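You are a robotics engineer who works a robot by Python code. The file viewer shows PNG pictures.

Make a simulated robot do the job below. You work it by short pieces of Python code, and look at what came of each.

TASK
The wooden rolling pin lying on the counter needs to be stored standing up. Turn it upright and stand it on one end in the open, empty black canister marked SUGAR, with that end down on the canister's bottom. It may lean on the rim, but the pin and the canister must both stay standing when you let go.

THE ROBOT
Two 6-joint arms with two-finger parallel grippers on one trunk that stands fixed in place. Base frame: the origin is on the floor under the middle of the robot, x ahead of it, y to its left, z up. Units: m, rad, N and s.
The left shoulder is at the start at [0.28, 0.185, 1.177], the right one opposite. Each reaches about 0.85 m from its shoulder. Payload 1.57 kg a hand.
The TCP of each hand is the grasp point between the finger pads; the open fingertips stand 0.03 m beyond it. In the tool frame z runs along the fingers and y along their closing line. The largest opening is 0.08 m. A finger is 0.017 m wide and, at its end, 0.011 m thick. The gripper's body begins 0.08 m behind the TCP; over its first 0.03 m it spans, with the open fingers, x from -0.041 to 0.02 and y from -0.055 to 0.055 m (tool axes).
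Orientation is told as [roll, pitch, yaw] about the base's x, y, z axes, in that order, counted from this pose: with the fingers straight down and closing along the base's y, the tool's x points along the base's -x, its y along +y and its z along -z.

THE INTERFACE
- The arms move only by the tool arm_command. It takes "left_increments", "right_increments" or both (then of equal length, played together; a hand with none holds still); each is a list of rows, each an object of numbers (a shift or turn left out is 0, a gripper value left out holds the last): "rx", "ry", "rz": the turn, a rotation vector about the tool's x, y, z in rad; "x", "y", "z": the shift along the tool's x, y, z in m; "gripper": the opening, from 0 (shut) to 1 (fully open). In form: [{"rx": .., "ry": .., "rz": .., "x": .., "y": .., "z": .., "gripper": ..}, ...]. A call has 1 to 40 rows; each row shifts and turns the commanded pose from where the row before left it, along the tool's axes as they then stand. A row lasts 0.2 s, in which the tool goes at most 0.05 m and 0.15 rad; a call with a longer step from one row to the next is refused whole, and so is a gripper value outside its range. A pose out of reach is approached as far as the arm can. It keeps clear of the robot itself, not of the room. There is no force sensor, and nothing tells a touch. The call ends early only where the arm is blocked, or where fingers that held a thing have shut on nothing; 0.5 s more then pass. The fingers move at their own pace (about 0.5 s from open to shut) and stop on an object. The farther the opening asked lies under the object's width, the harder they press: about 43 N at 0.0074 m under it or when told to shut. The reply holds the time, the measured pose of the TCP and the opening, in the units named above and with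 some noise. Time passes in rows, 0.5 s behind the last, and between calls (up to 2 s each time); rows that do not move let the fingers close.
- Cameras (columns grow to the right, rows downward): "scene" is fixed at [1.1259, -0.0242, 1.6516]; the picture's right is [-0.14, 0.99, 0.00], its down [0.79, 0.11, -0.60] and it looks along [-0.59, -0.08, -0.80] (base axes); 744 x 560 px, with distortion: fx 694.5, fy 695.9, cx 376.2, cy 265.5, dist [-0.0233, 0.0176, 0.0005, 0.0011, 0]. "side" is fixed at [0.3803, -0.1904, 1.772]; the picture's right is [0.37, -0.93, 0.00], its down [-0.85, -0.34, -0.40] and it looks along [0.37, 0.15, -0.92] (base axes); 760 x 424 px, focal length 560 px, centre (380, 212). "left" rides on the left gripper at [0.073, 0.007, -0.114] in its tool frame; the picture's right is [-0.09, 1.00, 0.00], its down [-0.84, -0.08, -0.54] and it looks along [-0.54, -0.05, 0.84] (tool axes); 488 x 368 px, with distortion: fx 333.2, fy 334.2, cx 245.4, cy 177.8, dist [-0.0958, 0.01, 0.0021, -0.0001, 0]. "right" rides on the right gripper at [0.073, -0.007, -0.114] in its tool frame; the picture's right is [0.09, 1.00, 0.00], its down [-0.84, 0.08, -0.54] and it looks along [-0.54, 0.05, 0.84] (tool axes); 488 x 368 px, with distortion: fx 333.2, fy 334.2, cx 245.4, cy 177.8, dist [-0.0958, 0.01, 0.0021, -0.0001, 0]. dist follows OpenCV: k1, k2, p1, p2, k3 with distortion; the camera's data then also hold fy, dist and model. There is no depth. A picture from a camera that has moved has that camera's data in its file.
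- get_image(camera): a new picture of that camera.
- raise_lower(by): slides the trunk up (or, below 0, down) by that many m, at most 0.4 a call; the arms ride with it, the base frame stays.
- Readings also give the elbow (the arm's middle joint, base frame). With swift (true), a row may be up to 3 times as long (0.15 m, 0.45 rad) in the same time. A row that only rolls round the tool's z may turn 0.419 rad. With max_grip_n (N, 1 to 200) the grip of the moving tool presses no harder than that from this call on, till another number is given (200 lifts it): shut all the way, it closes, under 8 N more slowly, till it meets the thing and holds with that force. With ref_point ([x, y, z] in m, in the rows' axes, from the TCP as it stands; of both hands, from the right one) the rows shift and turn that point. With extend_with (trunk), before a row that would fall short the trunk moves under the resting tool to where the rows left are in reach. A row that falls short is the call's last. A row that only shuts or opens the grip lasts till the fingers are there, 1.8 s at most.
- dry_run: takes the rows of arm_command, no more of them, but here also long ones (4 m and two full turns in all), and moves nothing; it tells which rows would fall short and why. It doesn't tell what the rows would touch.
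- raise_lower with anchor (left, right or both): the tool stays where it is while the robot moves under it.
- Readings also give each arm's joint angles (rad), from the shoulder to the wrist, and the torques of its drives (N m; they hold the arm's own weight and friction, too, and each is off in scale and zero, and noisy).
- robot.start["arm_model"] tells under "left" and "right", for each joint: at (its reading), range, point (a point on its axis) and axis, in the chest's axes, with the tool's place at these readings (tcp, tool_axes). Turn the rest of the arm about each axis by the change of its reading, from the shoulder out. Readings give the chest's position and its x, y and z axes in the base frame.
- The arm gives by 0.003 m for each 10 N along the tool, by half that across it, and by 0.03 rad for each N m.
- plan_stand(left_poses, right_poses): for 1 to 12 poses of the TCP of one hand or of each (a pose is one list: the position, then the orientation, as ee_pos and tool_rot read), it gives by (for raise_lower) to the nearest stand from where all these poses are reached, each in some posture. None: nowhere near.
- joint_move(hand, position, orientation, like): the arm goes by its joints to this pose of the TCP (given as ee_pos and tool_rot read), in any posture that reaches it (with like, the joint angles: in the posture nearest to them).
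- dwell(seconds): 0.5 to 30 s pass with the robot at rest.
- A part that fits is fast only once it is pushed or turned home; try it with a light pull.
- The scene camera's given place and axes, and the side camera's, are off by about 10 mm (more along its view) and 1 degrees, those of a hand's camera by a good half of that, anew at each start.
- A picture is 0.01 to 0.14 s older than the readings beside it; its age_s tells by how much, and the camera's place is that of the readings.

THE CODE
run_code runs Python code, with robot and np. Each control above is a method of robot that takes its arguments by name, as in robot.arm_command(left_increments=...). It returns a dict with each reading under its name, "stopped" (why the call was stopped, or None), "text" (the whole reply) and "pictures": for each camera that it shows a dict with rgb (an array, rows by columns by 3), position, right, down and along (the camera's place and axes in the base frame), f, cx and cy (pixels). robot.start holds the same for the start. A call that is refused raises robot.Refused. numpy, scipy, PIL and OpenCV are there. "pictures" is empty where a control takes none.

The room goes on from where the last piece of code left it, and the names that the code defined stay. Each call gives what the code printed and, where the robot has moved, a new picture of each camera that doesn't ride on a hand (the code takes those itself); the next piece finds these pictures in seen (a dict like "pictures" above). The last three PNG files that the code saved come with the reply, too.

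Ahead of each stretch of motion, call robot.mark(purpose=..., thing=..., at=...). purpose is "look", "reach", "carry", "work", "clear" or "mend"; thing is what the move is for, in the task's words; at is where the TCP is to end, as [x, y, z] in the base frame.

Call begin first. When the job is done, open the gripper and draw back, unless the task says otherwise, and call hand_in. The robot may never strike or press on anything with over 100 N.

Request:
begin()

```text
The code runs in /workdir/runs/start0.
clock: 0.0
left_ee_pos: [0.5772, 0.1962, 1.1055]
left_tool_rot: [0.001, 0.0, 0.0]
left_opening: 0.0799
left_joint angles: [0.037, 0.072, 0.0, 2.244, 0.0, 0.826, -0.037]
left_joint torques: [-0.01, -7.62, -0.16, -3.54, -0.03, -0.06, -0.09]
left_elbow: [0.3383, 0.1851, 1.502]
right_ee_pos: [0.5265, -0.306, 1.1068]
right_tool_rot: [-0.001, 0.0, -0.001]
right_opening: 0.0799
right_joint angles: [0.454, 0.009, 0.0, 2.32, 0.0, 0.813, -0.454]
right_joint torques: [-0.39, -6.37, 0.08, -4.58, 0.08, -0.03, 0.05]
right_elbow: [0.3138, -0.1988, 1.5037]
trunk travel left (down, up): [-0.772, 0.218]
chest position: [0.2805, -0.0008, 1.1775]
chest axes: [[1.0, -0.0002, -0.0001], [0.0002, 1.0, 0.0], [0.0001, 0.0, 1.0]]
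at 0 s; pictures: scene, side
```

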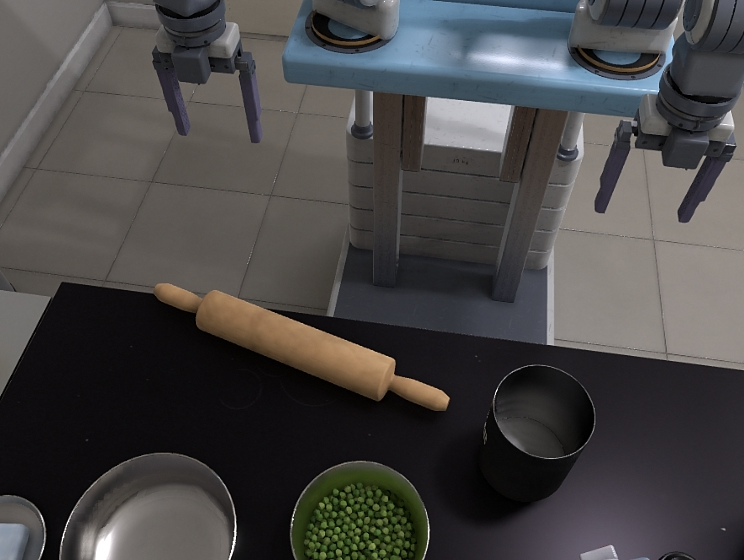

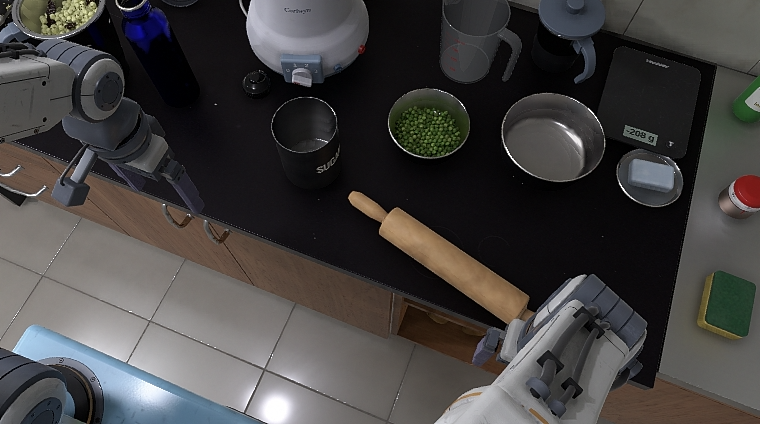

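```python
from PIL import Image
import json
print(robot.start.keys())
print(robot.start['arm_model'])
pics={}
for c in ['scene','side','left','right']:
    r=robot.get_image(camera=c)
    p=r['pictures'][c]; pics[c]=p
    print(c,{k:v for k,v in p.items() if k!='rgb'})
def sv(p,name,s=2,box=None):
    im=Image.fromarray(p['rgb'])
    if box: im=im.crop(box)
    im.resize((int(im.width*s),int(im.height*s)),Image.LANCZOS).save(name)
sv(pics['left'],'left.png');sv(pics['right'],'right.png');sv(pics['scene'],'scene.png')
print([m for m in dir(robot) if m[0]!='_'])
```

```text
dict_keys(['stopped', 'text', 'clock', 'left_ee_pos', 'left_tool_rot', 'left_opening', 'left_joint angles', 'left_joint torques', 'left_elbow', 'right_ee_pos', 'right_tool_rot', 'right_opening', 'right_joint angles', 'right_joint torques', 'right_elbow', 'trunk travel left (down, up)', 'chest position', 'chest axes', 'pictures', 'arm_model'])
{'left': {'at': [0.03613, 0.07173, 0.0, 2.24519, -0.00017, 0.82467, -0.0363], 'range': [[-1.95477, 1.95477], [-0.31416, 2.70526], [0.0, 0.0], [0.03491, 2.56563], [-2.86234, 2.86234], [-2.00713, 2.00713], [-3.00197, 3.00197]], 'point': [[-0.0001, 0.185, -0.0999], [-0.0001, 0.185, 0.0001], [0.007, 0.1853, 0.0984], [0.0588, 0.1871, 0.3253], [0.1513, 0.1905, 0.2881], [0.2967, 0.1957, 0.1536], [0.2967, 0.1957, 0.0836]], 'axis': [[-0.0001, 0.0, 1.0], [-0.0361, 0.9993, 0.0], [0.0, 0.0, 0.0], [-0.0361, 0.9993, 0.0], [-0.7339, -0.0265, 0.6787], [-0.036, 0.9994, 0.0001], [0.0, -0.0001, 1.0]], 'slides': [False, False, False, False, False, False, False], 'tcp': [0.2967, 0.1958, -0.0714], 'tool_axes': [[-1.0, 0.0003, 0.0], [0.0003, 1.0, 0.0001], [0.0, 0.0001, -1.0]]}, 'right': {'at': [0.45361, 0.00855, 0.0, 2.31954, 0.0, 0.81332, -0.45361], 'range': [[-1.95477, 1.95477], [-0.31416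, 2.70526], [0.0, 0.0], [0.03491, 2.56563], [-2.86234, 2.86234], [-2.00713, 2.00713], [-3.00197, 3.00197]], 'point': [[-0.0001, -0.185, -0.0999], [-0.0001, -0.185, 0.0001], [0.0007, -0.1854, 0.0987], [0.0343, -0.2018, 0.3284], [0.1172, -0.2422, 0.2901], [0.2466, -0.3053, 0.154], [0.2466, -0.3053, 0.084]], 'axis': [[0.0001, 0.0, -1.0], [0.4382, 0.8989, 0.0], [0.0, 0.0, 0.0], [0.4382, 0.8989, 0.0], [0.6532, -0.3184, -0.6869], [0.4382, 0.8989, 0.0], [0.0001, -0.0001, -1.0]], 'slides': [False, False, False, False, False, False, False], 'tcp': [0.2466, -0.3053, -0.071], 'tool_axes': [[-1.0, -0.0001, -0.0001], [-0.0001, 1.0, -0.0001], [0.0001, -0.0001, -1.0]]}}
scene {'position': array([ 1.1259, -0.0242,  1.6516]), 'right': array([-0.1397,  0.9902,  0.    ]), 'down': array([ 0.792 ,  0.1118, -0.6002]), 'along': array([-0.5943, -0.0838, -0.7999]), 'f': 694.5, 'cx': 376.2, 'cy': 265.5, 'fy': 695.9, 'dist': array([-0.0233,  0.0176,  0.0005,  0.0011,  0.    ]), 'model': 'radial', 'age_s': 0.054}
side {'position': array([ 0.3803, -0.1904,  1.772 ]), 'right': array([ 0.3725, -0.928 ,  0.    ]), 'down': array([-0.8517, -0.3419, -0.397 ]), 'along': array([ 0.3684,  0.1479, -0.9178]), 'f': 560.3, 'cx': 380.0, 'cy': 212.0, 'age_s': 0.091}
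left {'position': array([0.5031, 0.2026, 1.2197]), 'right': array([9.150e-02, 9.958e-01, 1.000e-04]), 'down': array([ 0.8369, -0.0768,  0.5418]), 'along': array([ 0.5396, -0.0495, -0.8405]), 'f': 333.2, 'cx': 245.4, 'cy': 177.8, 'fy': 334.2, 'dist': array([-0.0958,  0.01  ,  0.0021, -0.0001,  0.    ]), 'model': 'radial', 'age_s': 0.036}
right {'position': array([ 0.4536, -0.3116,  1.2214]), 'right': array([-9.070e-02,  9.959e-01, -9.000e-04]), 'down': array([0.8363, 0.0767, 0.5429]), 'along': array([ 0.5407,  0.0485, -0.8398]), 'f': 333.2, 'cx': 245.4, 'cy': 177.8, 'fy': 334.2, 'dist': array([-0.0958,  0.01  ,  0.0021, -0.0001,  0.    ]), 'model': 'radial', 'age_s': 0.039}
['Refused', 'start']
at 0 s; pictures: left.png, right.png, scene.png
```

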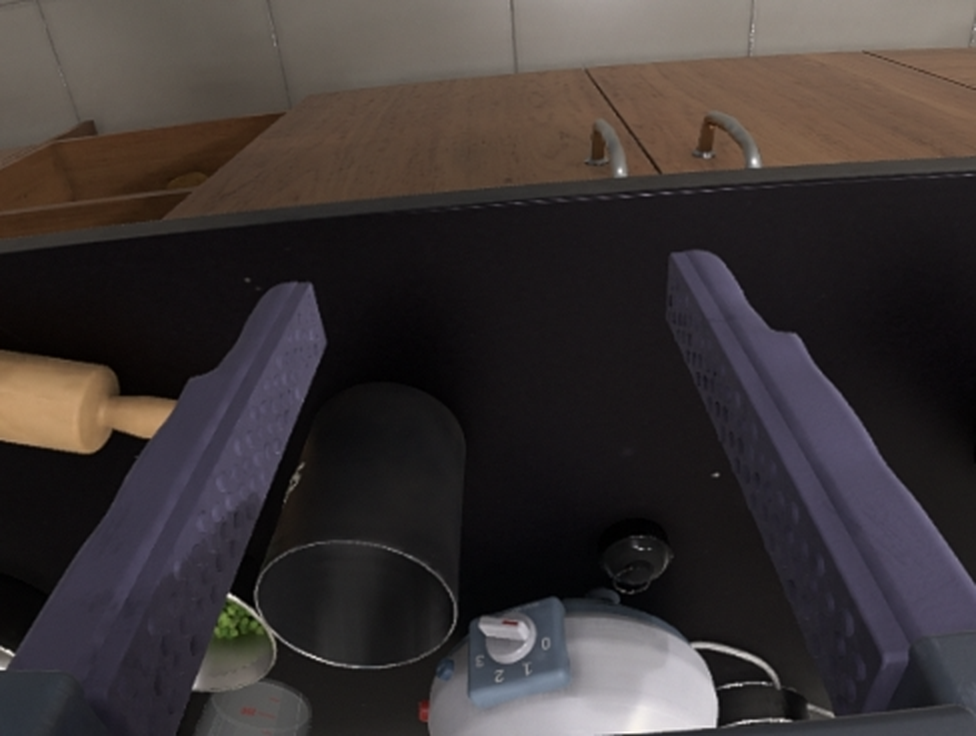

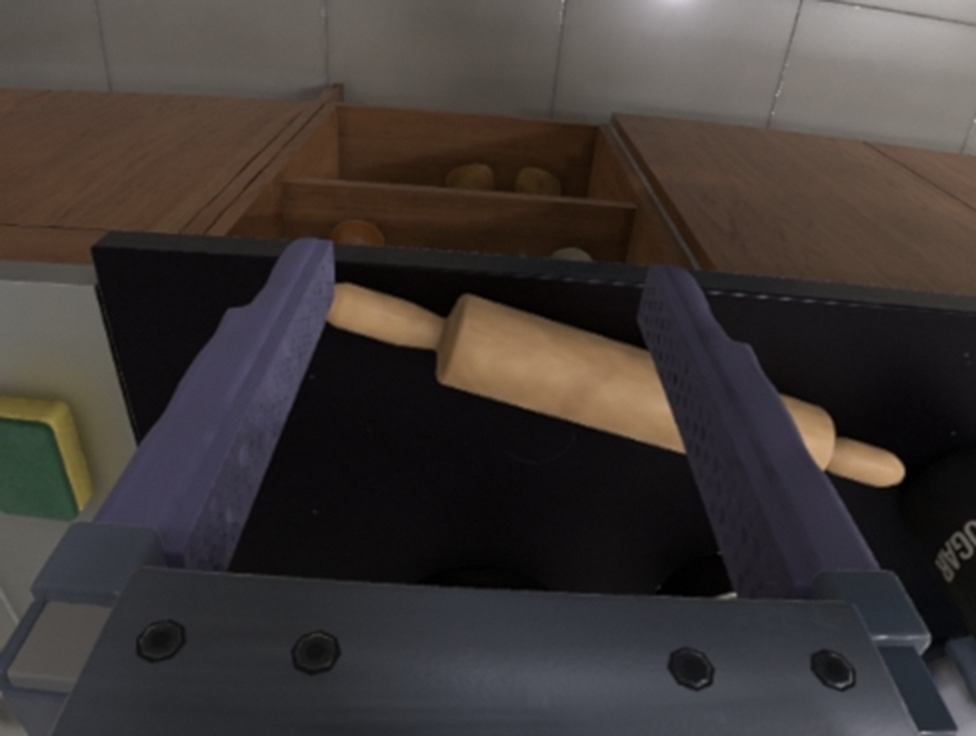

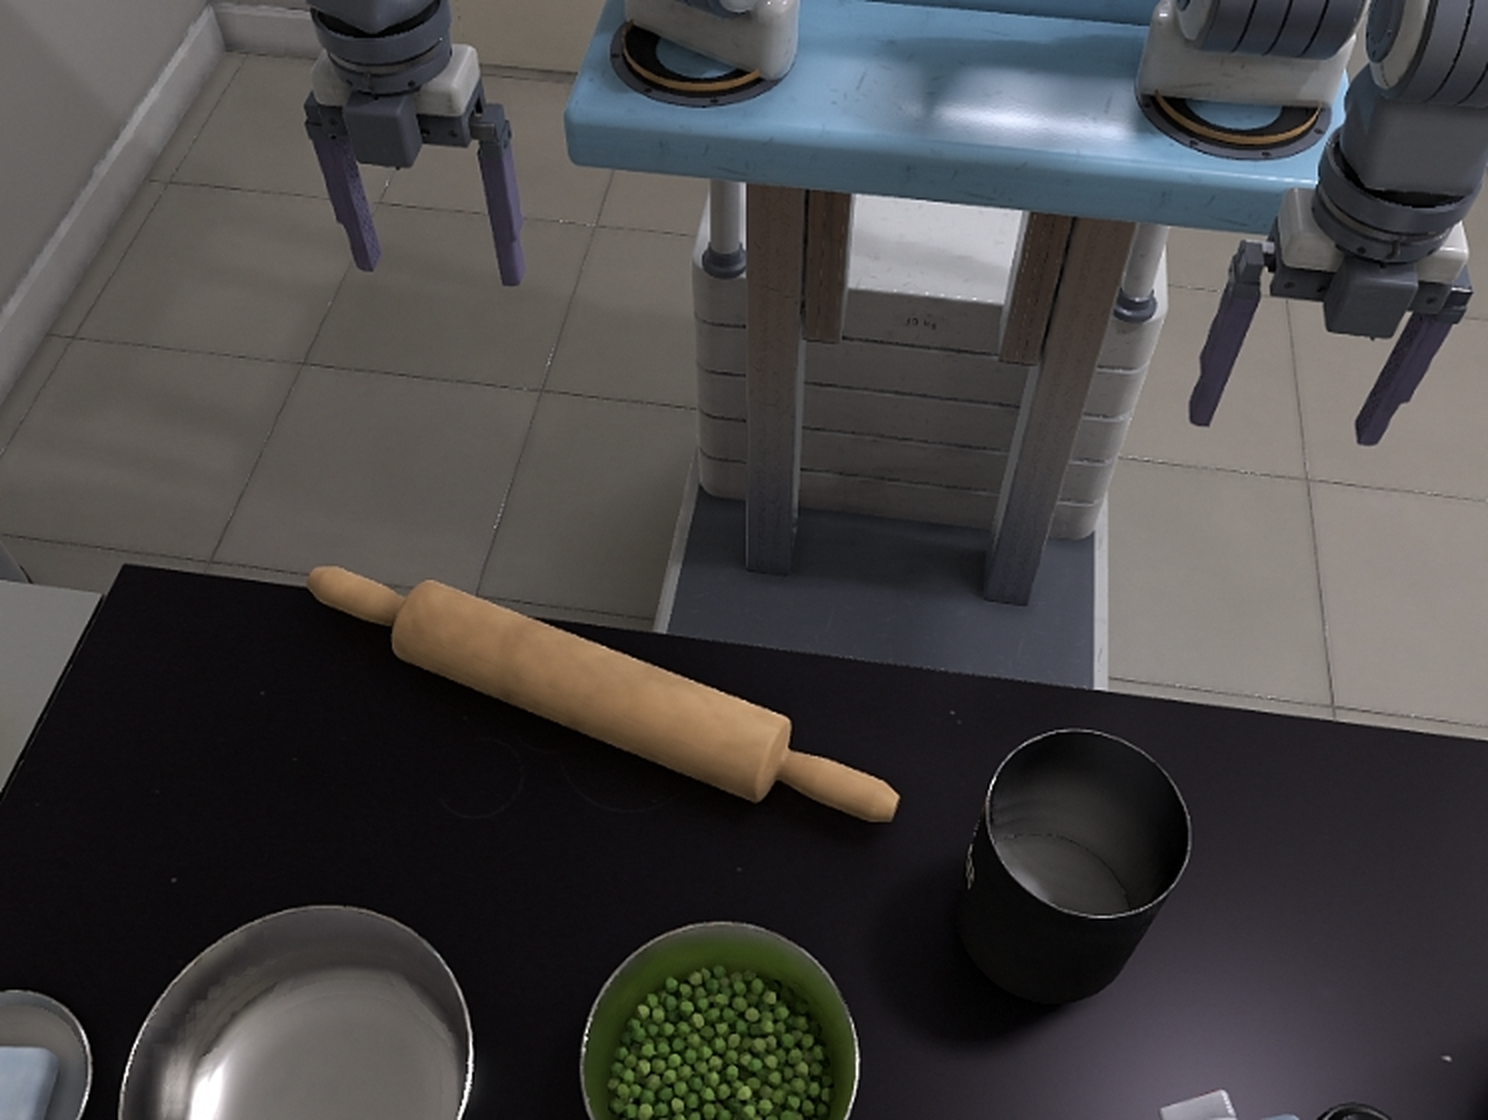

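```python
import cv2
from scipy.spatial.transform import Rotation as Rot
from scipy.optimize import least_squares
def Kd(p):
    return np.array([[p['f'],0,p['cx']],[0,p.get('fy',p['f']),p['cy']],[0,0,1.]]), np.array(p.get('dist',np.zeros(5)),float)
def Rc(p):
    M=np.array([p['right'],p['down'],p['along']],float)
    u,s,vt=np.linalg.svd(M); return u@vt
def ray(p,uv):
    K,d=Kd(p)
    n=cv2.undistortPoints(np.array([[uv]],float),K,d)[0,0]
    v=Rc(p).T@np.array([n[0],n[1],1]); return np.array(p['position'],float),v/np.linalg.norm(v)
def proj(p,X):
    K,d=Kd(p); X=np.atleast_2d(X).astype(float)
    Y=(X-p['position'])@Rc(p).T
    return cv2.projectPoints(Y,np.zeros(3),np.zeros(3),K,d)[0][:,0]
def tri(obs):
    A=np.zeros((3,3));b=np.zeros(3);rs=[]
    for p,uv in obs:
        o,v=ray(p,uv);M=np.eye(3)-np.outer(v,v);A+=M;b+=M@o;rs.append((o,M))
    X=np.linalg.solve(A,b);return X.round(4),[round(float(np.linalg.norm(M@(X-o))),4) for o,M in rs]
def onz(p,uv,z):
    o,v=ray(p,uv);return o+v*(z-o[2])/v[2]
def svg(p,name,s,box,g=0.6):
    a=(255*(p['rgb']/255.)**g).astype(np.uint8)
    sv({'rgb':a},name,s,box)
S,D,L,R=pics['scene'],pics['side'],pics['left'],pics['right']
print('tipL',tri([(S,(448.5,403.5)),(D,(350.5,196)),(R,(451,236))]))
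print('tipR',tri([(S,(154.5,289.5)),(R,(162,151))]))
print('rim',tri([(S,(544.5,411.5)),(D,(304.5,124.5)),(L,(178.5,302))]))
svg(S,'a.png',5,(460,350,620,520));svg(D,'b.png',5,(250,80,420,250));svg(L,'c.png',5,(100,180,260,350))
```

```text
tipL (array([0.7464, 0.0119, 0.8797]), [0.0012, 0.0014, 0.0011])
tipR (array([ 0.6407, -0.3916,  0.8891]), [0.0015, 0.0015])
rim (array([0.795 , 0.1048, 0.9939]), [0.0027, 0.0045, 0.0032])
at 0 s; pictures: a.png, b.png, c.png
```

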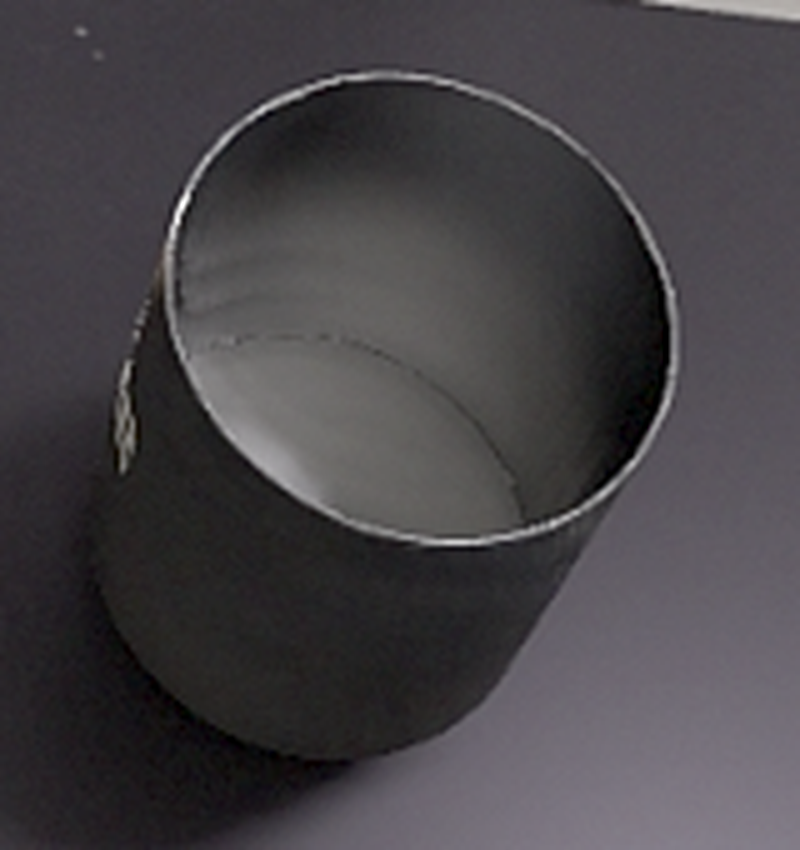

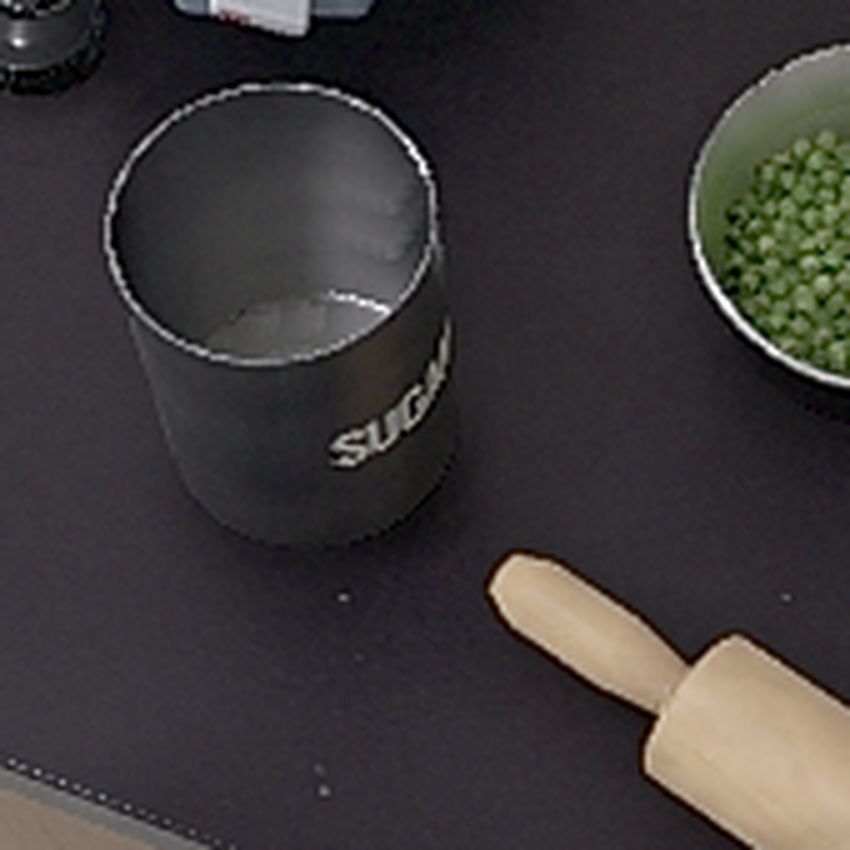

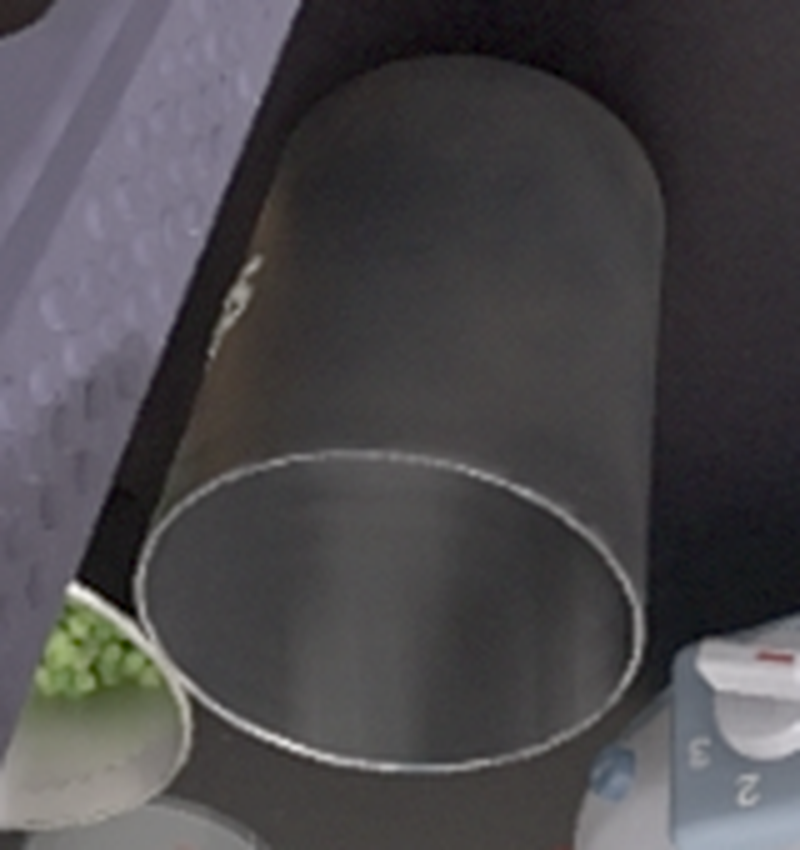

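```python
st=robot.start
for h in ['left','right']:
    P=np.array(st[h+'_ee_pos'])
    for s in (-1,1):
        X=P+np.array([0.0,s*0.0455,-0.03])
        print(h,s,proj(S,X).round(1),proj(D,X).round(1),proj(pics[h],X).round(1))
def mosaic(items,name,s=8,w=60,g=0.7,cols=3):
    rows=(len(items)+cols-1)//cols
    out=np.zeros((rows*w*s,cols*w*s,3),np.uint8)
    for i,(p,(u,v)) in enumerate(items):
        a=(255*(p['rgb']/255.)**g).astype(np.uint8)
        x0,y0=int(u)-w//2,int(v)-w//2
        im=np.array(Image.fromarray(a).crop((x0,y0,x0+w,y0+w)).resize((w*s,w*s),Image.BICUBIC))
        for k in range(w):
            if (x0+k)%10==0:
                X=int((k+.5)*s);cv2.line(im,(X,0),(X,10),(255,255,0),1);cv2.putText(im,str(x0+k),(X-14,24),0,0.45,(255,255,0),1)
            if (y0+k)%10==0:
                Y=int((k+.5)*s);cv2.line(im,(0,Y),(10,Y),(255,255,0),1);cv2.putText(im,str(y0+k),(12,Y+4),0,0.45,(255,255,0),1)
        for a_ in range(w):
            for b_ in range(w):
                if (x0+a_)%10==0 and (y0+b_)%10==0: cv2.circle(im,(int((a_+.5)*s),int((b_+.5)*s)),1,(0,255,255),-1)
        r,c=divmod(i,cols);out[r*w*s:(r+1)*w*s,c*w*s:(c+1)*w*s]=im
    Image.fromarray(out).save(name)
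mosaic([(S,(183,130)),(S,(256,135)),(S,(600,205)),(S,(684,215)),(D,(195,200)),(D,(135,180))],'a.png')
mosaic([(S,(170,293)),(S,(435,400)),(D,(360,200)),(R,(435,232)),(R,(180,155)),(S,(62,285))],'b.png')
svg(D,'c.png',2,None,0.7)
```

```text
left -1 [[600.6 203.2]] [[201.2 206.3]] [[154.7 153.3]]
left 1 [[684.2 212. ]] [[143.3 183.9]] [[340.1 138.1]]
right -1 [[179.  128.8]] [[551.1 385.2]] [[149.5 135. ]]
right 1 [[251.7 135.8]] [[478.3 356.2]] [[335.3 150.2]]
at 0 s; pictures: a.png, b.png, c.png
```

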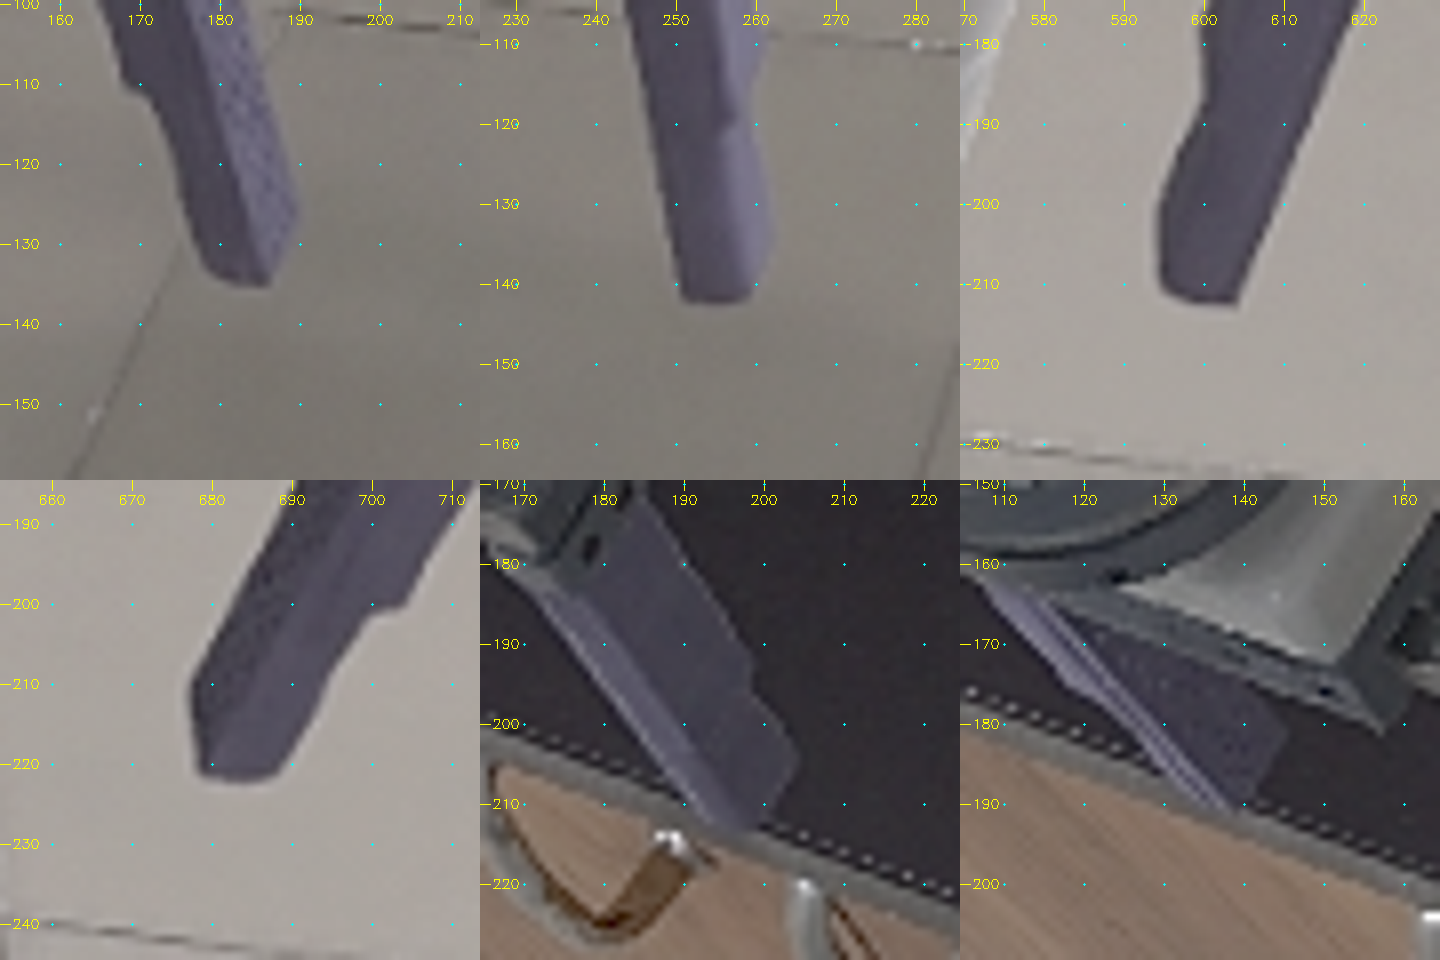

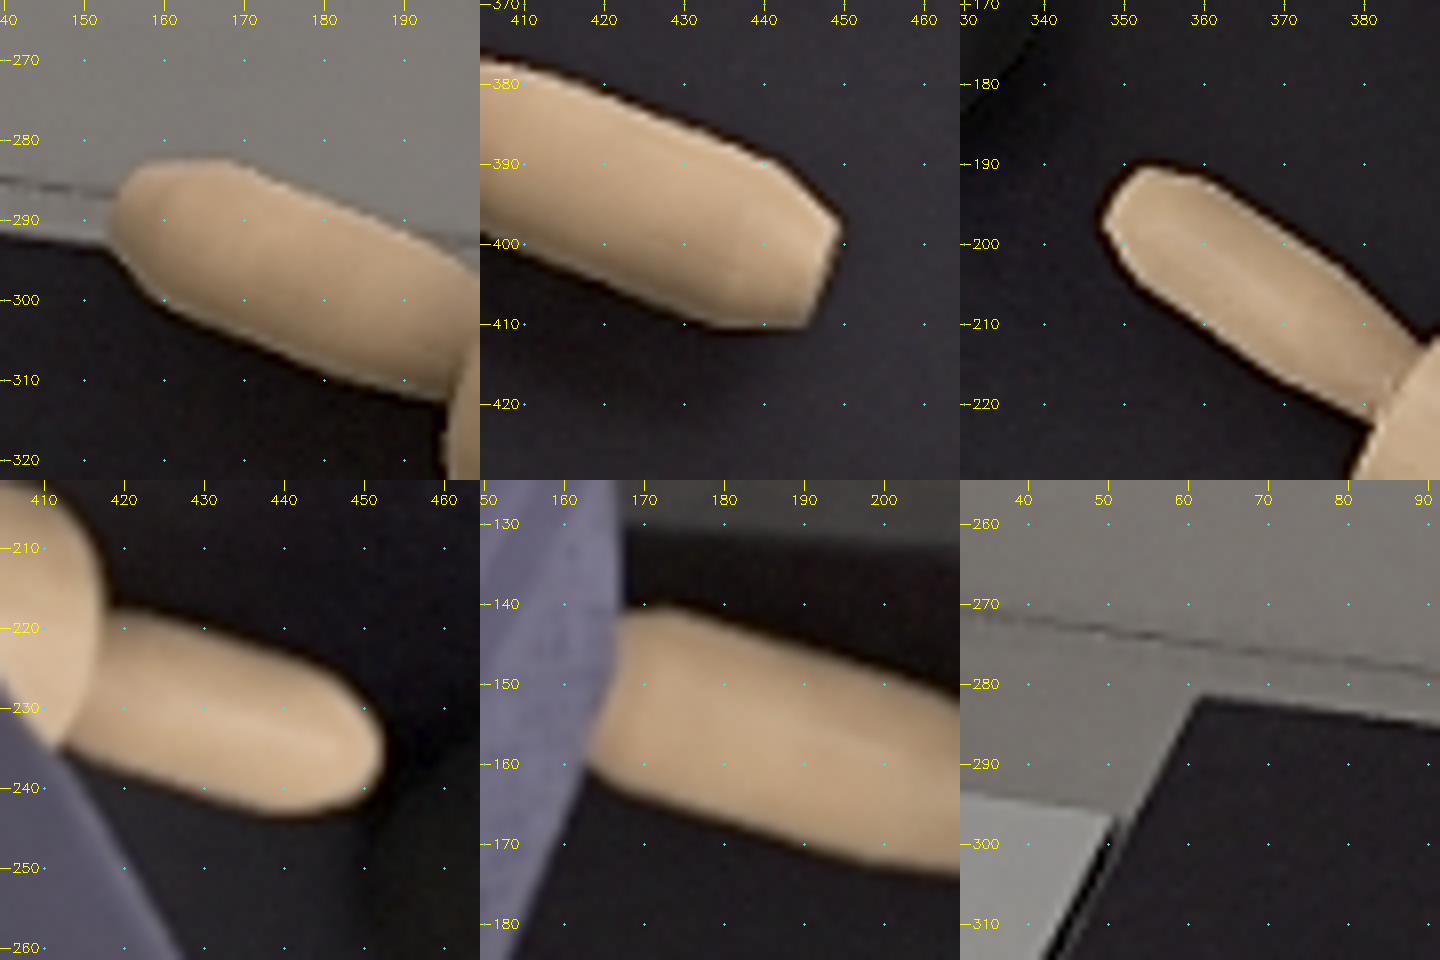

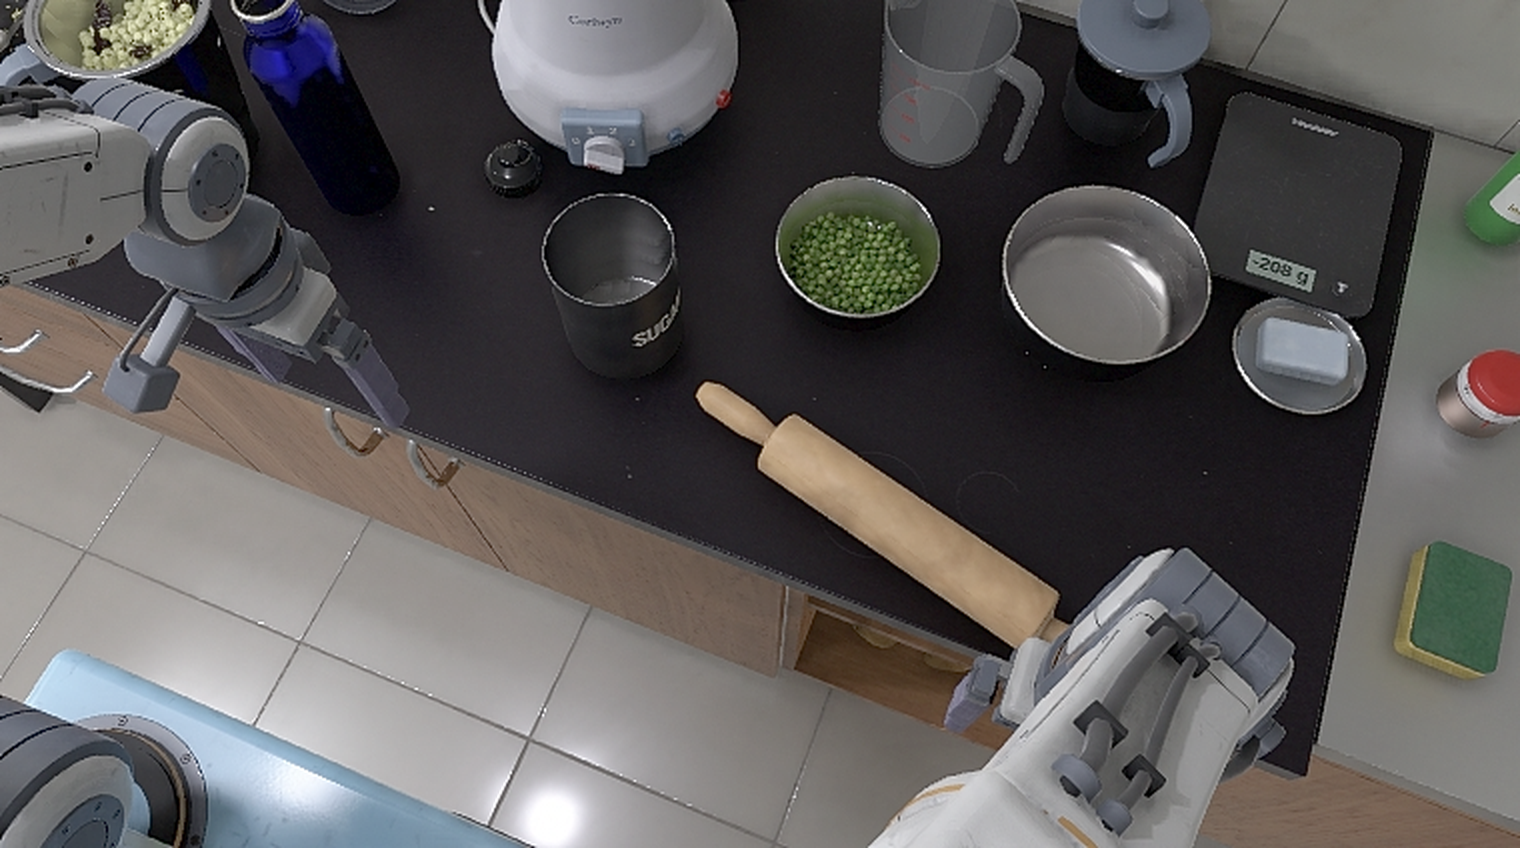

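```python
def avgpic(c,n=6):
    ps=[robot.get_image(camera=c)['pictures'][c] for _ in range(n)]
    p=dict(ps[0]);p['rgb']=np.mean([q['rgb'] for q in ps],0).round().astype(np.uint8)
    for k in ['position','right','down','along']: p[k]=np.mean([q[k] for q in ps],0)
    return p
def blob(p,uv,r=3):
    g=cv2.GaussianBlur(p['rgb'].astype(float).mean(2),(0,0),0.7)
    u,v=int(round(uv[0])),int(round(uv[1]));w=g[v-r:v+r+1,u-r:u+r+1]
    b=np.median(w);m=np.clip(w-b-0.4*(w.max()-b),0,None);yy,xx=np.mgrid[:w.shape[0],:w.shape[1]]
    return (round(u-r+(m*xx).sum()/m.sum(),1),round(v-r+(m*yy).sum()/m.sum(),1)),round(w.max()-b)
C={'S':S,'D':D,'L':L,'R':R}
cr=[{'S':(476,356),'D':(314.5,238),'L':(123.5,140),'R':(483,177)},{'S':(479.5,361),'D':(313.5,233),'L':(128.5,144)},{'D':(318.3,199),'R':(476.5,216.5)},{'S':(723,529),'D':(215.5,104),'L':(358,237)},{'S':(86.5,440),'D':(602.5,236),'R':(157.5,255.5)},{'S':(369,434.5),'D':(407,199)},{'S':(131,346),'R':(155.5,188)}]
for c in cr:
    o=[]
    for k in c:
        c[k],a=blob(C[k],c[k]);o.append((k,tuple(map(float,c[k])),a))
    print(o,tri([(C[k],c[k]) for k in c]))
mosaic([(L,(150,158)),(L,(342,143)),(R,(155,138)),(R,(330,150)),(R,(50,125)),(D,(653,380))],'a.png')
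svg(R,'b.png',4,(150,120,488,310));svg(S,'c.png',4,(140,270,470,420))
```

```text
[('S', (475.7, 355.8), 27), ('D', (314.4, 237.7), 23), ('L', (123.2, 139.5), 28), ('R', (482.8, 176.9), 15)] (array([0.6619, 0.0408, 0.8551]), [0.0009, 0.005, 0.006, 0.0053])
[('S', (479.2, 360.6), 11), ('D', (313.3, 233.4), 8), ('L', (129.4, 144.8), 14)] (array([0.6694, 0.0471, 0.861 ]), [0.0022, 0.0048, 0.0033])
[('D', (318.3, 199.0), 24), ('R', (476.2, 216.0), 13)] (array([0.7369, 0.0747, 0.8386]), [0.0, 0.0])
[('S', (723.2, 528.6), 67), ('D', (215.3, 103.9), 78), ('L', (357.6, 237.0), 62)] (array([0.8434, 0.3325, 0.8621]), [0.0067, 0.0063, 0.005])
[('S', (86.5, 439.5), 24), ('D', (602.2, 236.0), 29), ('R', (157.0, 255.5), 10)] (array([ 0.846 , -0.4171,  0.858 ]), [0.0011, 0.0038, 0.0037])
[('S', (369.2, 434.3), 15), ('D', (406.7, 199.0), 14)] (array([ 0.7892, -0.0792,  0.8573]), [0.0011, 0.0011])
[('S', (130.7, 346.1), 13), ('R', (153.3, 185.5), 21)] (array([ 0.7118, -0.4112,  0.8562]), [0.0007, 0.0007])
at 0 s; pictures: a.png, b.png, c.png
```

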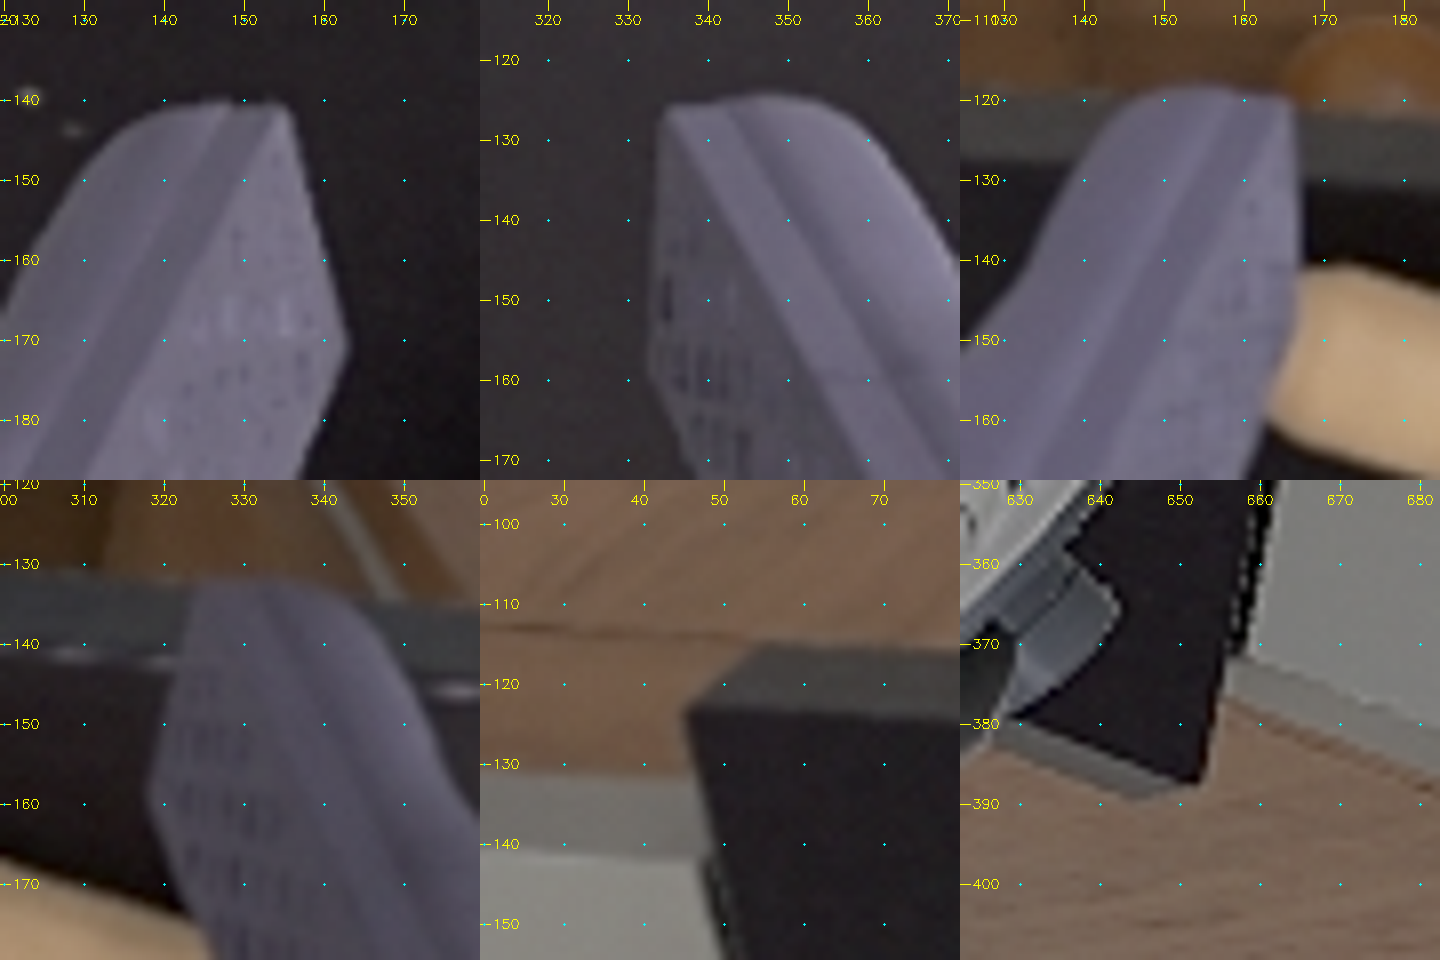

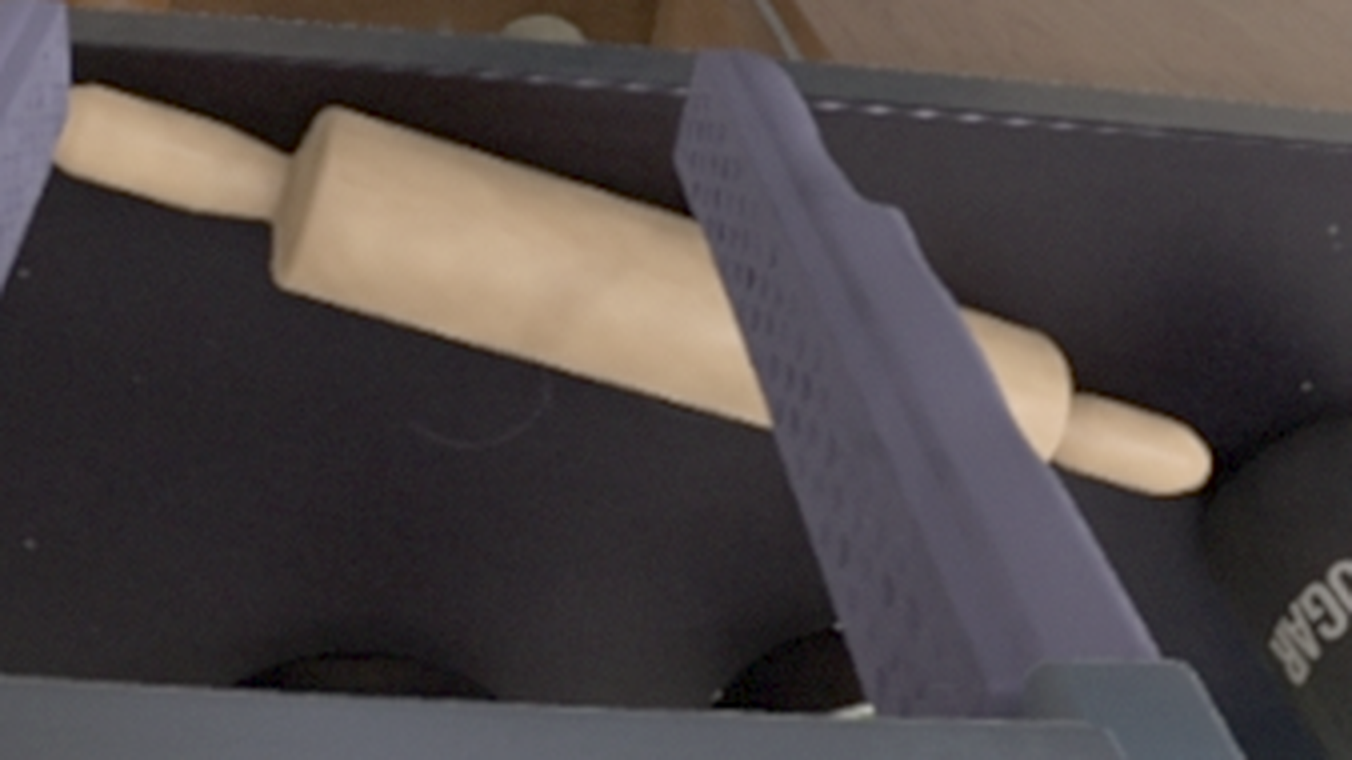

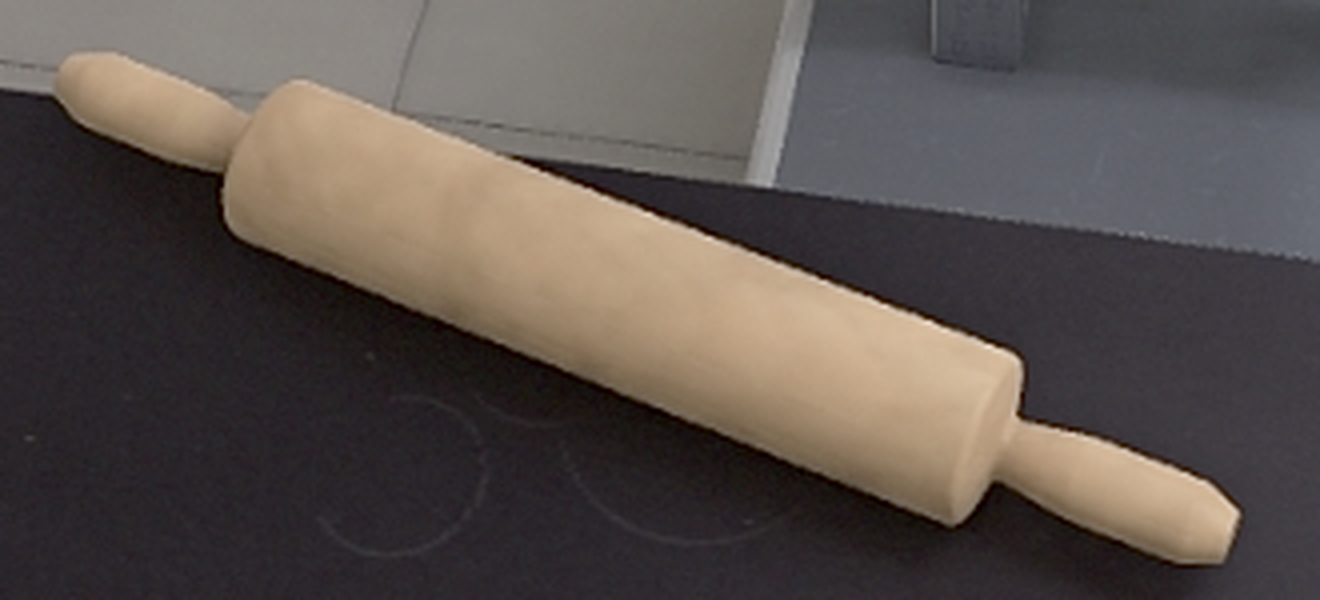

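```python
np.set_printoptions(precision=4,suppress=True,linewidth=160)
R0=np.diag([-1.,1,-1])
def toolR(rpy): return Rot.from_euler('xyz',rpy).as_matrix()@R0
def rpy(Rm): return Rot.from_matrix(Rm@R0.T).as_euler('xyz')
def pose(r,h='right'): return np.array(r[h+'_ee_pos'],float),toolR(r[h+'_tool_rot'])
def adj(p,e):
    M=Rc(p);q=dict(p);q['position']=p['position']+M.T@e[:3]
    M2=Rot.from_rotvec(e[3:]).as_matrix()@M
    q['right'],q['down'],q['along']=M2;return q
def un(pts,s,x0,y0): return [((a+.0)/s-.5+x0,(b+.0)/s-.5+y0) for a,b in pts]
PL,RL=pose(st,'left');PR,RR=pose(st,'right')
# fingertip inner corners: (cam, P,R, sx, sy, uv)
fo=[('S',PR,RR,-1,-1,(186.2,135.3)),('S',PR,RR,1,-1,(190,126.5)),('S',PR,RR,-1,1,(250.6,142.3)),('S',PL,RL,-1,-1,(604.3,212.7)),('S',PL,RL,-1,1,(678.3,221.5)),('S',PL,RL,1,1,(677.2,210.3)),
('L',PL,RL,1,-1,(155.2,140.5)),('L',PL,RL,-1,-1,(163,171)),('L',PL,RL,1,1,(334.3,125.5)),('L',PL,RL,-1,1,(332.3,158)),
('R',PR,RR,1,-1,(166,120)),('R',PR,RR,1,1,(324,132)),('R',PR,RR,-1,1,(318,159)),('D',PL,RL,-1,1,(145.5,182)),('D',PL,RL,1,1,(139.5,191.5))]
for k,P,Rm,sx,sy,uv in fo:
    print(k,uv,proj(C[k],P+Rm@np.array([sx*.0085,sy*.04,.03]))[0].round(1))
print(st['left_opening'],st['right_opening'])
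```

```text
S (186.2, 135.3) [181.2 133.9]
S (190, 126.5) [185.5 124.4]
S (250.6, 142.3) [245.4 140.2]
S (604.3, 212.7) [606.  209.5]
S (678.3, 221.5) [680.  217.2]
S (677.2, 210.3) [678.2 205.7]
L (155.2, 140.5) [161.8 136.8]
L (163, 171) [169.2 167. ]
L (334.3, 125.5) [329.5 122.7]
L (332.3, 158) [328.2 154.4]
R (166, 120) [160.  119.4]
R (324, 132) [328.1 133.7]
R (318, 159) [320.7 164.1]
D (145.5, 182) [150.  180.1]
D (139.5, 191.5) [143.5 190.3]
0.0799 0.0799
at 0 s; pictures: none, as the robot has not moved
```

```python
rim={'S':un([(385,75),(480,90),(590,155),(655,250),(675,340),(655,435),(580,510),(460,543),(350,522),(250,452),(185,350),(170,270),(195,180),(270,105)],5,460,350),
'D':un([(285,87),(360,106),(415,155),(436,220),(410,297),(340,348),(260,362),(175,342),(122,290),(107,230),(135,155),(200,105)],5,250,80),
'L':un([(355,455),(470,472),(570,520),(625,580),(640,635),(610,705),(530,752),(430,768),(290,745),(190,688),(140,595),(165,525),(250,470)],5,100,180)}
base={'S':un([(110,600),(160,680),(240,738),(330,760),(420,742),(480,702)],5,460,350),
'D':un([(205,500),(255,535),(315,545),(385,530),(435,490)],5,250,80),
'L':un([(310,115),(370,72),(455,55),(550,75),(620,125),(655,180)],5,100,180)}
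floor_={'S':un([(200,352),(240,341),(325,337),(390,355),(450,394),(495,450),(520,505)],5,460,350),'D':un([(335,295),(365,300),(388,310),(270,302),(225,328)],5,250,80)}
def edgepts(p,a,b,n=12,w=4):
    a=np.array(a,float);b=np.array(b,float);t=(b-a)/np.linalg.norm(b-a);nr=np.array([-t[1],t[0]])
    g=p['rgb'][...,0].astype(np.float32);out=[]
    for s in np.linspace(0,1,n):
        c=a+(b-a)*s;k=np.arange(-w,w+.01,.1);P=(c+k[:,None]*nr).astype(np.float32)
        v=cv2.remap(g,P[:,0][None],P[:,1][None],cv2.INTER_LINEAR)[0]
        m=(v[:15].mean()+v[-15:].mean())/2;i=np.argmin(abs(v-m));out.append(tuple(P[i]))
    return out
sil={'S':edgepts(S,*un([(330,90),(990,340)],4,140,270))+edgepts(S,*un([(260,247),(930,516)],4,140,270)),
'R':edgepts(R,*un([(360,112),(680,213)],4,150,120),6)+edgepts(R,*un([(310,297),(750,421)],4,150,120),8)+edgepts(R,*un([(985,312),(1020,324)],4,150,120),2,3),
'D':edgepts(D,(403,210.5),(523,292.5))+edgepts(D,(384,237),(500,318.5))}
pts=cr+[{'S':(61.3,281.3),'D':(652.7,387.5),'R':(44.8,122.8)}]
tips=[('S',1,(447.3,404)),('S',-1,(156,288.5)),('D',1,(350,194.6)),('R',1,(448.7,236.3))]
keys='SDLR'
def unpack(x):
    cams={k:adj(C[k],x[6*i:6*i+6]) for i,k in enumerate(keys)};return cams,x[24:36],x[36:].reshape(-1,2)
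def res(x):
    cams,(zc,cx,cy,cr_,ch,fl,px,py,pa,pr,pl,cb),P=unpack(x);r=[]
    for i,k in enumerate(keys):
        s=1 if k in 'SD' else .6
        r+=list(x[6*i:6*i+6]/(s*np.array([.006,.006,.014,.01,.01,.01])))
    for k,P_,Rm,sx,sy,uv in fo: r+=list((proj(cams[k],P_+Rm@np.array([sx*.0085,sy*.04,.03]))[0]-uv)/1.0)
    for c,X in zip(pts,P):
        for k in c: r+=list((proj(cams[k],[X[0],X[1],zc])[0]-c[k])/.5)
    for dct,z,rad,sg in[(rim,zc+ch,cr_,.0007),(base,zc,cb,.0015),(floor_,zc+fl,cr_-.001,.0015)]:
        for k in dct:
            for uv in dct[k]:
                X=onz(cams[k],uv,z);r.append((np.hypot(X[0]-cx,X[1]-cy)-rad)/sg)
    c=np.array([px,py,zc+pr]);a=np.array([np.cos(pa),np.sin(pa),0])
    for k in sil:
        for uv in sil[k]:
            o,v=ray(cams[k],uv);n=np.cross(v,a);n/=np.linalg.norm(n);r.append((abs(n@(c-o))-pr)/.0008)
    for k,s,uv in tips: r+=list((proj(cams[k],c+s*pl/2*a)[0]-uv)/1.0)
    return np.array(r)
x0=np.r_[np.zeros(24),[.857,.795,.105,.052,.14,.003,.694,-.19,1.315,.028,.417,.052],np.array([tri([(C[k],c[k]) for k in c])[0][:2] for c in pts]).ravel()]
so=least_squares(res,x0,x_scale=.01,loss='soft_l1')
cams,g,P=unpack(so.x);E=so.x[:24].reshape(4,6);print(E);sd=np.sqrt(np.diag(np.linalg.inv(so.jac.T@so.jac)))
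for n,v,s in zip('zc,cx,cy,cr_,ch,fl,px,py,pa,pr,pl,cb'.split(','),g,sd[24:36]):print(n,round(v,4),round(s,4))
print(np.sqrt((so.fun**2).mean()),so.fun.round(1))
```

```text
[[-0.0031 -0.0024 -0.0106  0.0013 -0.001   0.0069]
 [-0.0001  0.001   0.0074 -0.0035 -0.0036 -0.0039]
 [ 0.0011 -0.002   0.009  -0.0038  0.0037  0.0001]
 [-0.0004  0.001  -0.0109  0.0071  0.0018 -0.0103]]
zc 0.8591 0.0011
cx 0.7946 0.0007
cy 0.1043 0.0006
cr_ 0.0524 0.0002
ch 0.1344 0.0007
fl 0.0047 0.0011
px 0.6957 0.0007
py -0.1936 0.0012
pa 1.3051 0.0023
pr 0.0282 0.0001
pl 0.4219 0.0021
cb 0.0515 0.0004
0.4996244876037747 [-0.5 -0.4 -0.8  0.1 -0.1  0.7 -0.   0.2  0.5 -0.3 -0.4 -0.4  0.3 -0.6  1.1 -0.6  0.6  0.  -0.1  0.3 -1.3  1.2  0.3 -1.7 -0.  -0.1  0.4 -0.7 -1.  -0.4  0.9
  0.4 -0.2 -0.3 -0.8 -0.5  0.7 -0.4  1.1  0.9 -0.8 -0.4 -0.4  0.6  0.4 -0.3 -0.1 -0.6 -0.5  1.  -0.1 -0.1 -0.6  0.8  0.4  0.3  0.2  0.4 -0.4  0.   0.3  0.2
  0.9  1.1  0.2 -0.2 -1.  -0.8 -0.1  0.4  0.1  0.5 -0.1 -0.2  0.4  0.   0.4  0.1  0.4  0.5  0.1  0.3 -0.3 -0.1  0.2 -0.1  0.3 -0.  -1.2 -2.7  1.6  0.7  0.5
  0.  -0.5 -0.1 -1.2  0.4  0.3  0.6  0.6 -0.5 -0.4  0.4 -0.   0.5  0.7 -0.4 -0.6 -0.1 -0.2 -0.  -0.1 -0.3 -0.3  0.9  1.5  0.  -1.2  0.2  0.5  0.7  0.3 -0.4
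 -0.2 -0.1 -0.  -0.1 -0.1 -0.  -0.4 -0.4 -0.   0.4 -0.1 -0.6 -0.2 -0.1  0.1  0.3  0.4  0.2  0.3 -0.8 -0.8 -0.9  0.1  0.6  0.3  0.1  0.1 -0.  -0.4  0.   0.2
 -0.3  0.   0.4  0.4 -0.1 -0.2 -0.1  0.  -0.2  0.1 -0.3  0.1  0.3 -0.1 -0.8 -0.1 -0.1 -0.2 -0.4 -0.4  0.   0.  -0.3 -0.4 -0.3 -0.6 -0.3 -0.3 -0.1  0.   0.2
 -0.3 -0.1 -0.1 -0.1 -0.  -0.1  0.1 -0.3  0.   0.2  0.3  0.3  0.3  0.3  0.2  0.1  0.3  0.1  0.4  0.2 -0.   0.3  0.1  0.  -0.1  0.  -0.1 -0.2 -0.1 -0.   0.1
  0.2 -0.   0.   0.3 -0.  -0.2  0.1 -0.   0.2  0.1  0.2 -0.2  0.1  0.8 -0.1 -0.1  0.3  0.4 -0.2 -0.9 -0. ]
at 0 s; pictures: none, as the robot has not moved
```

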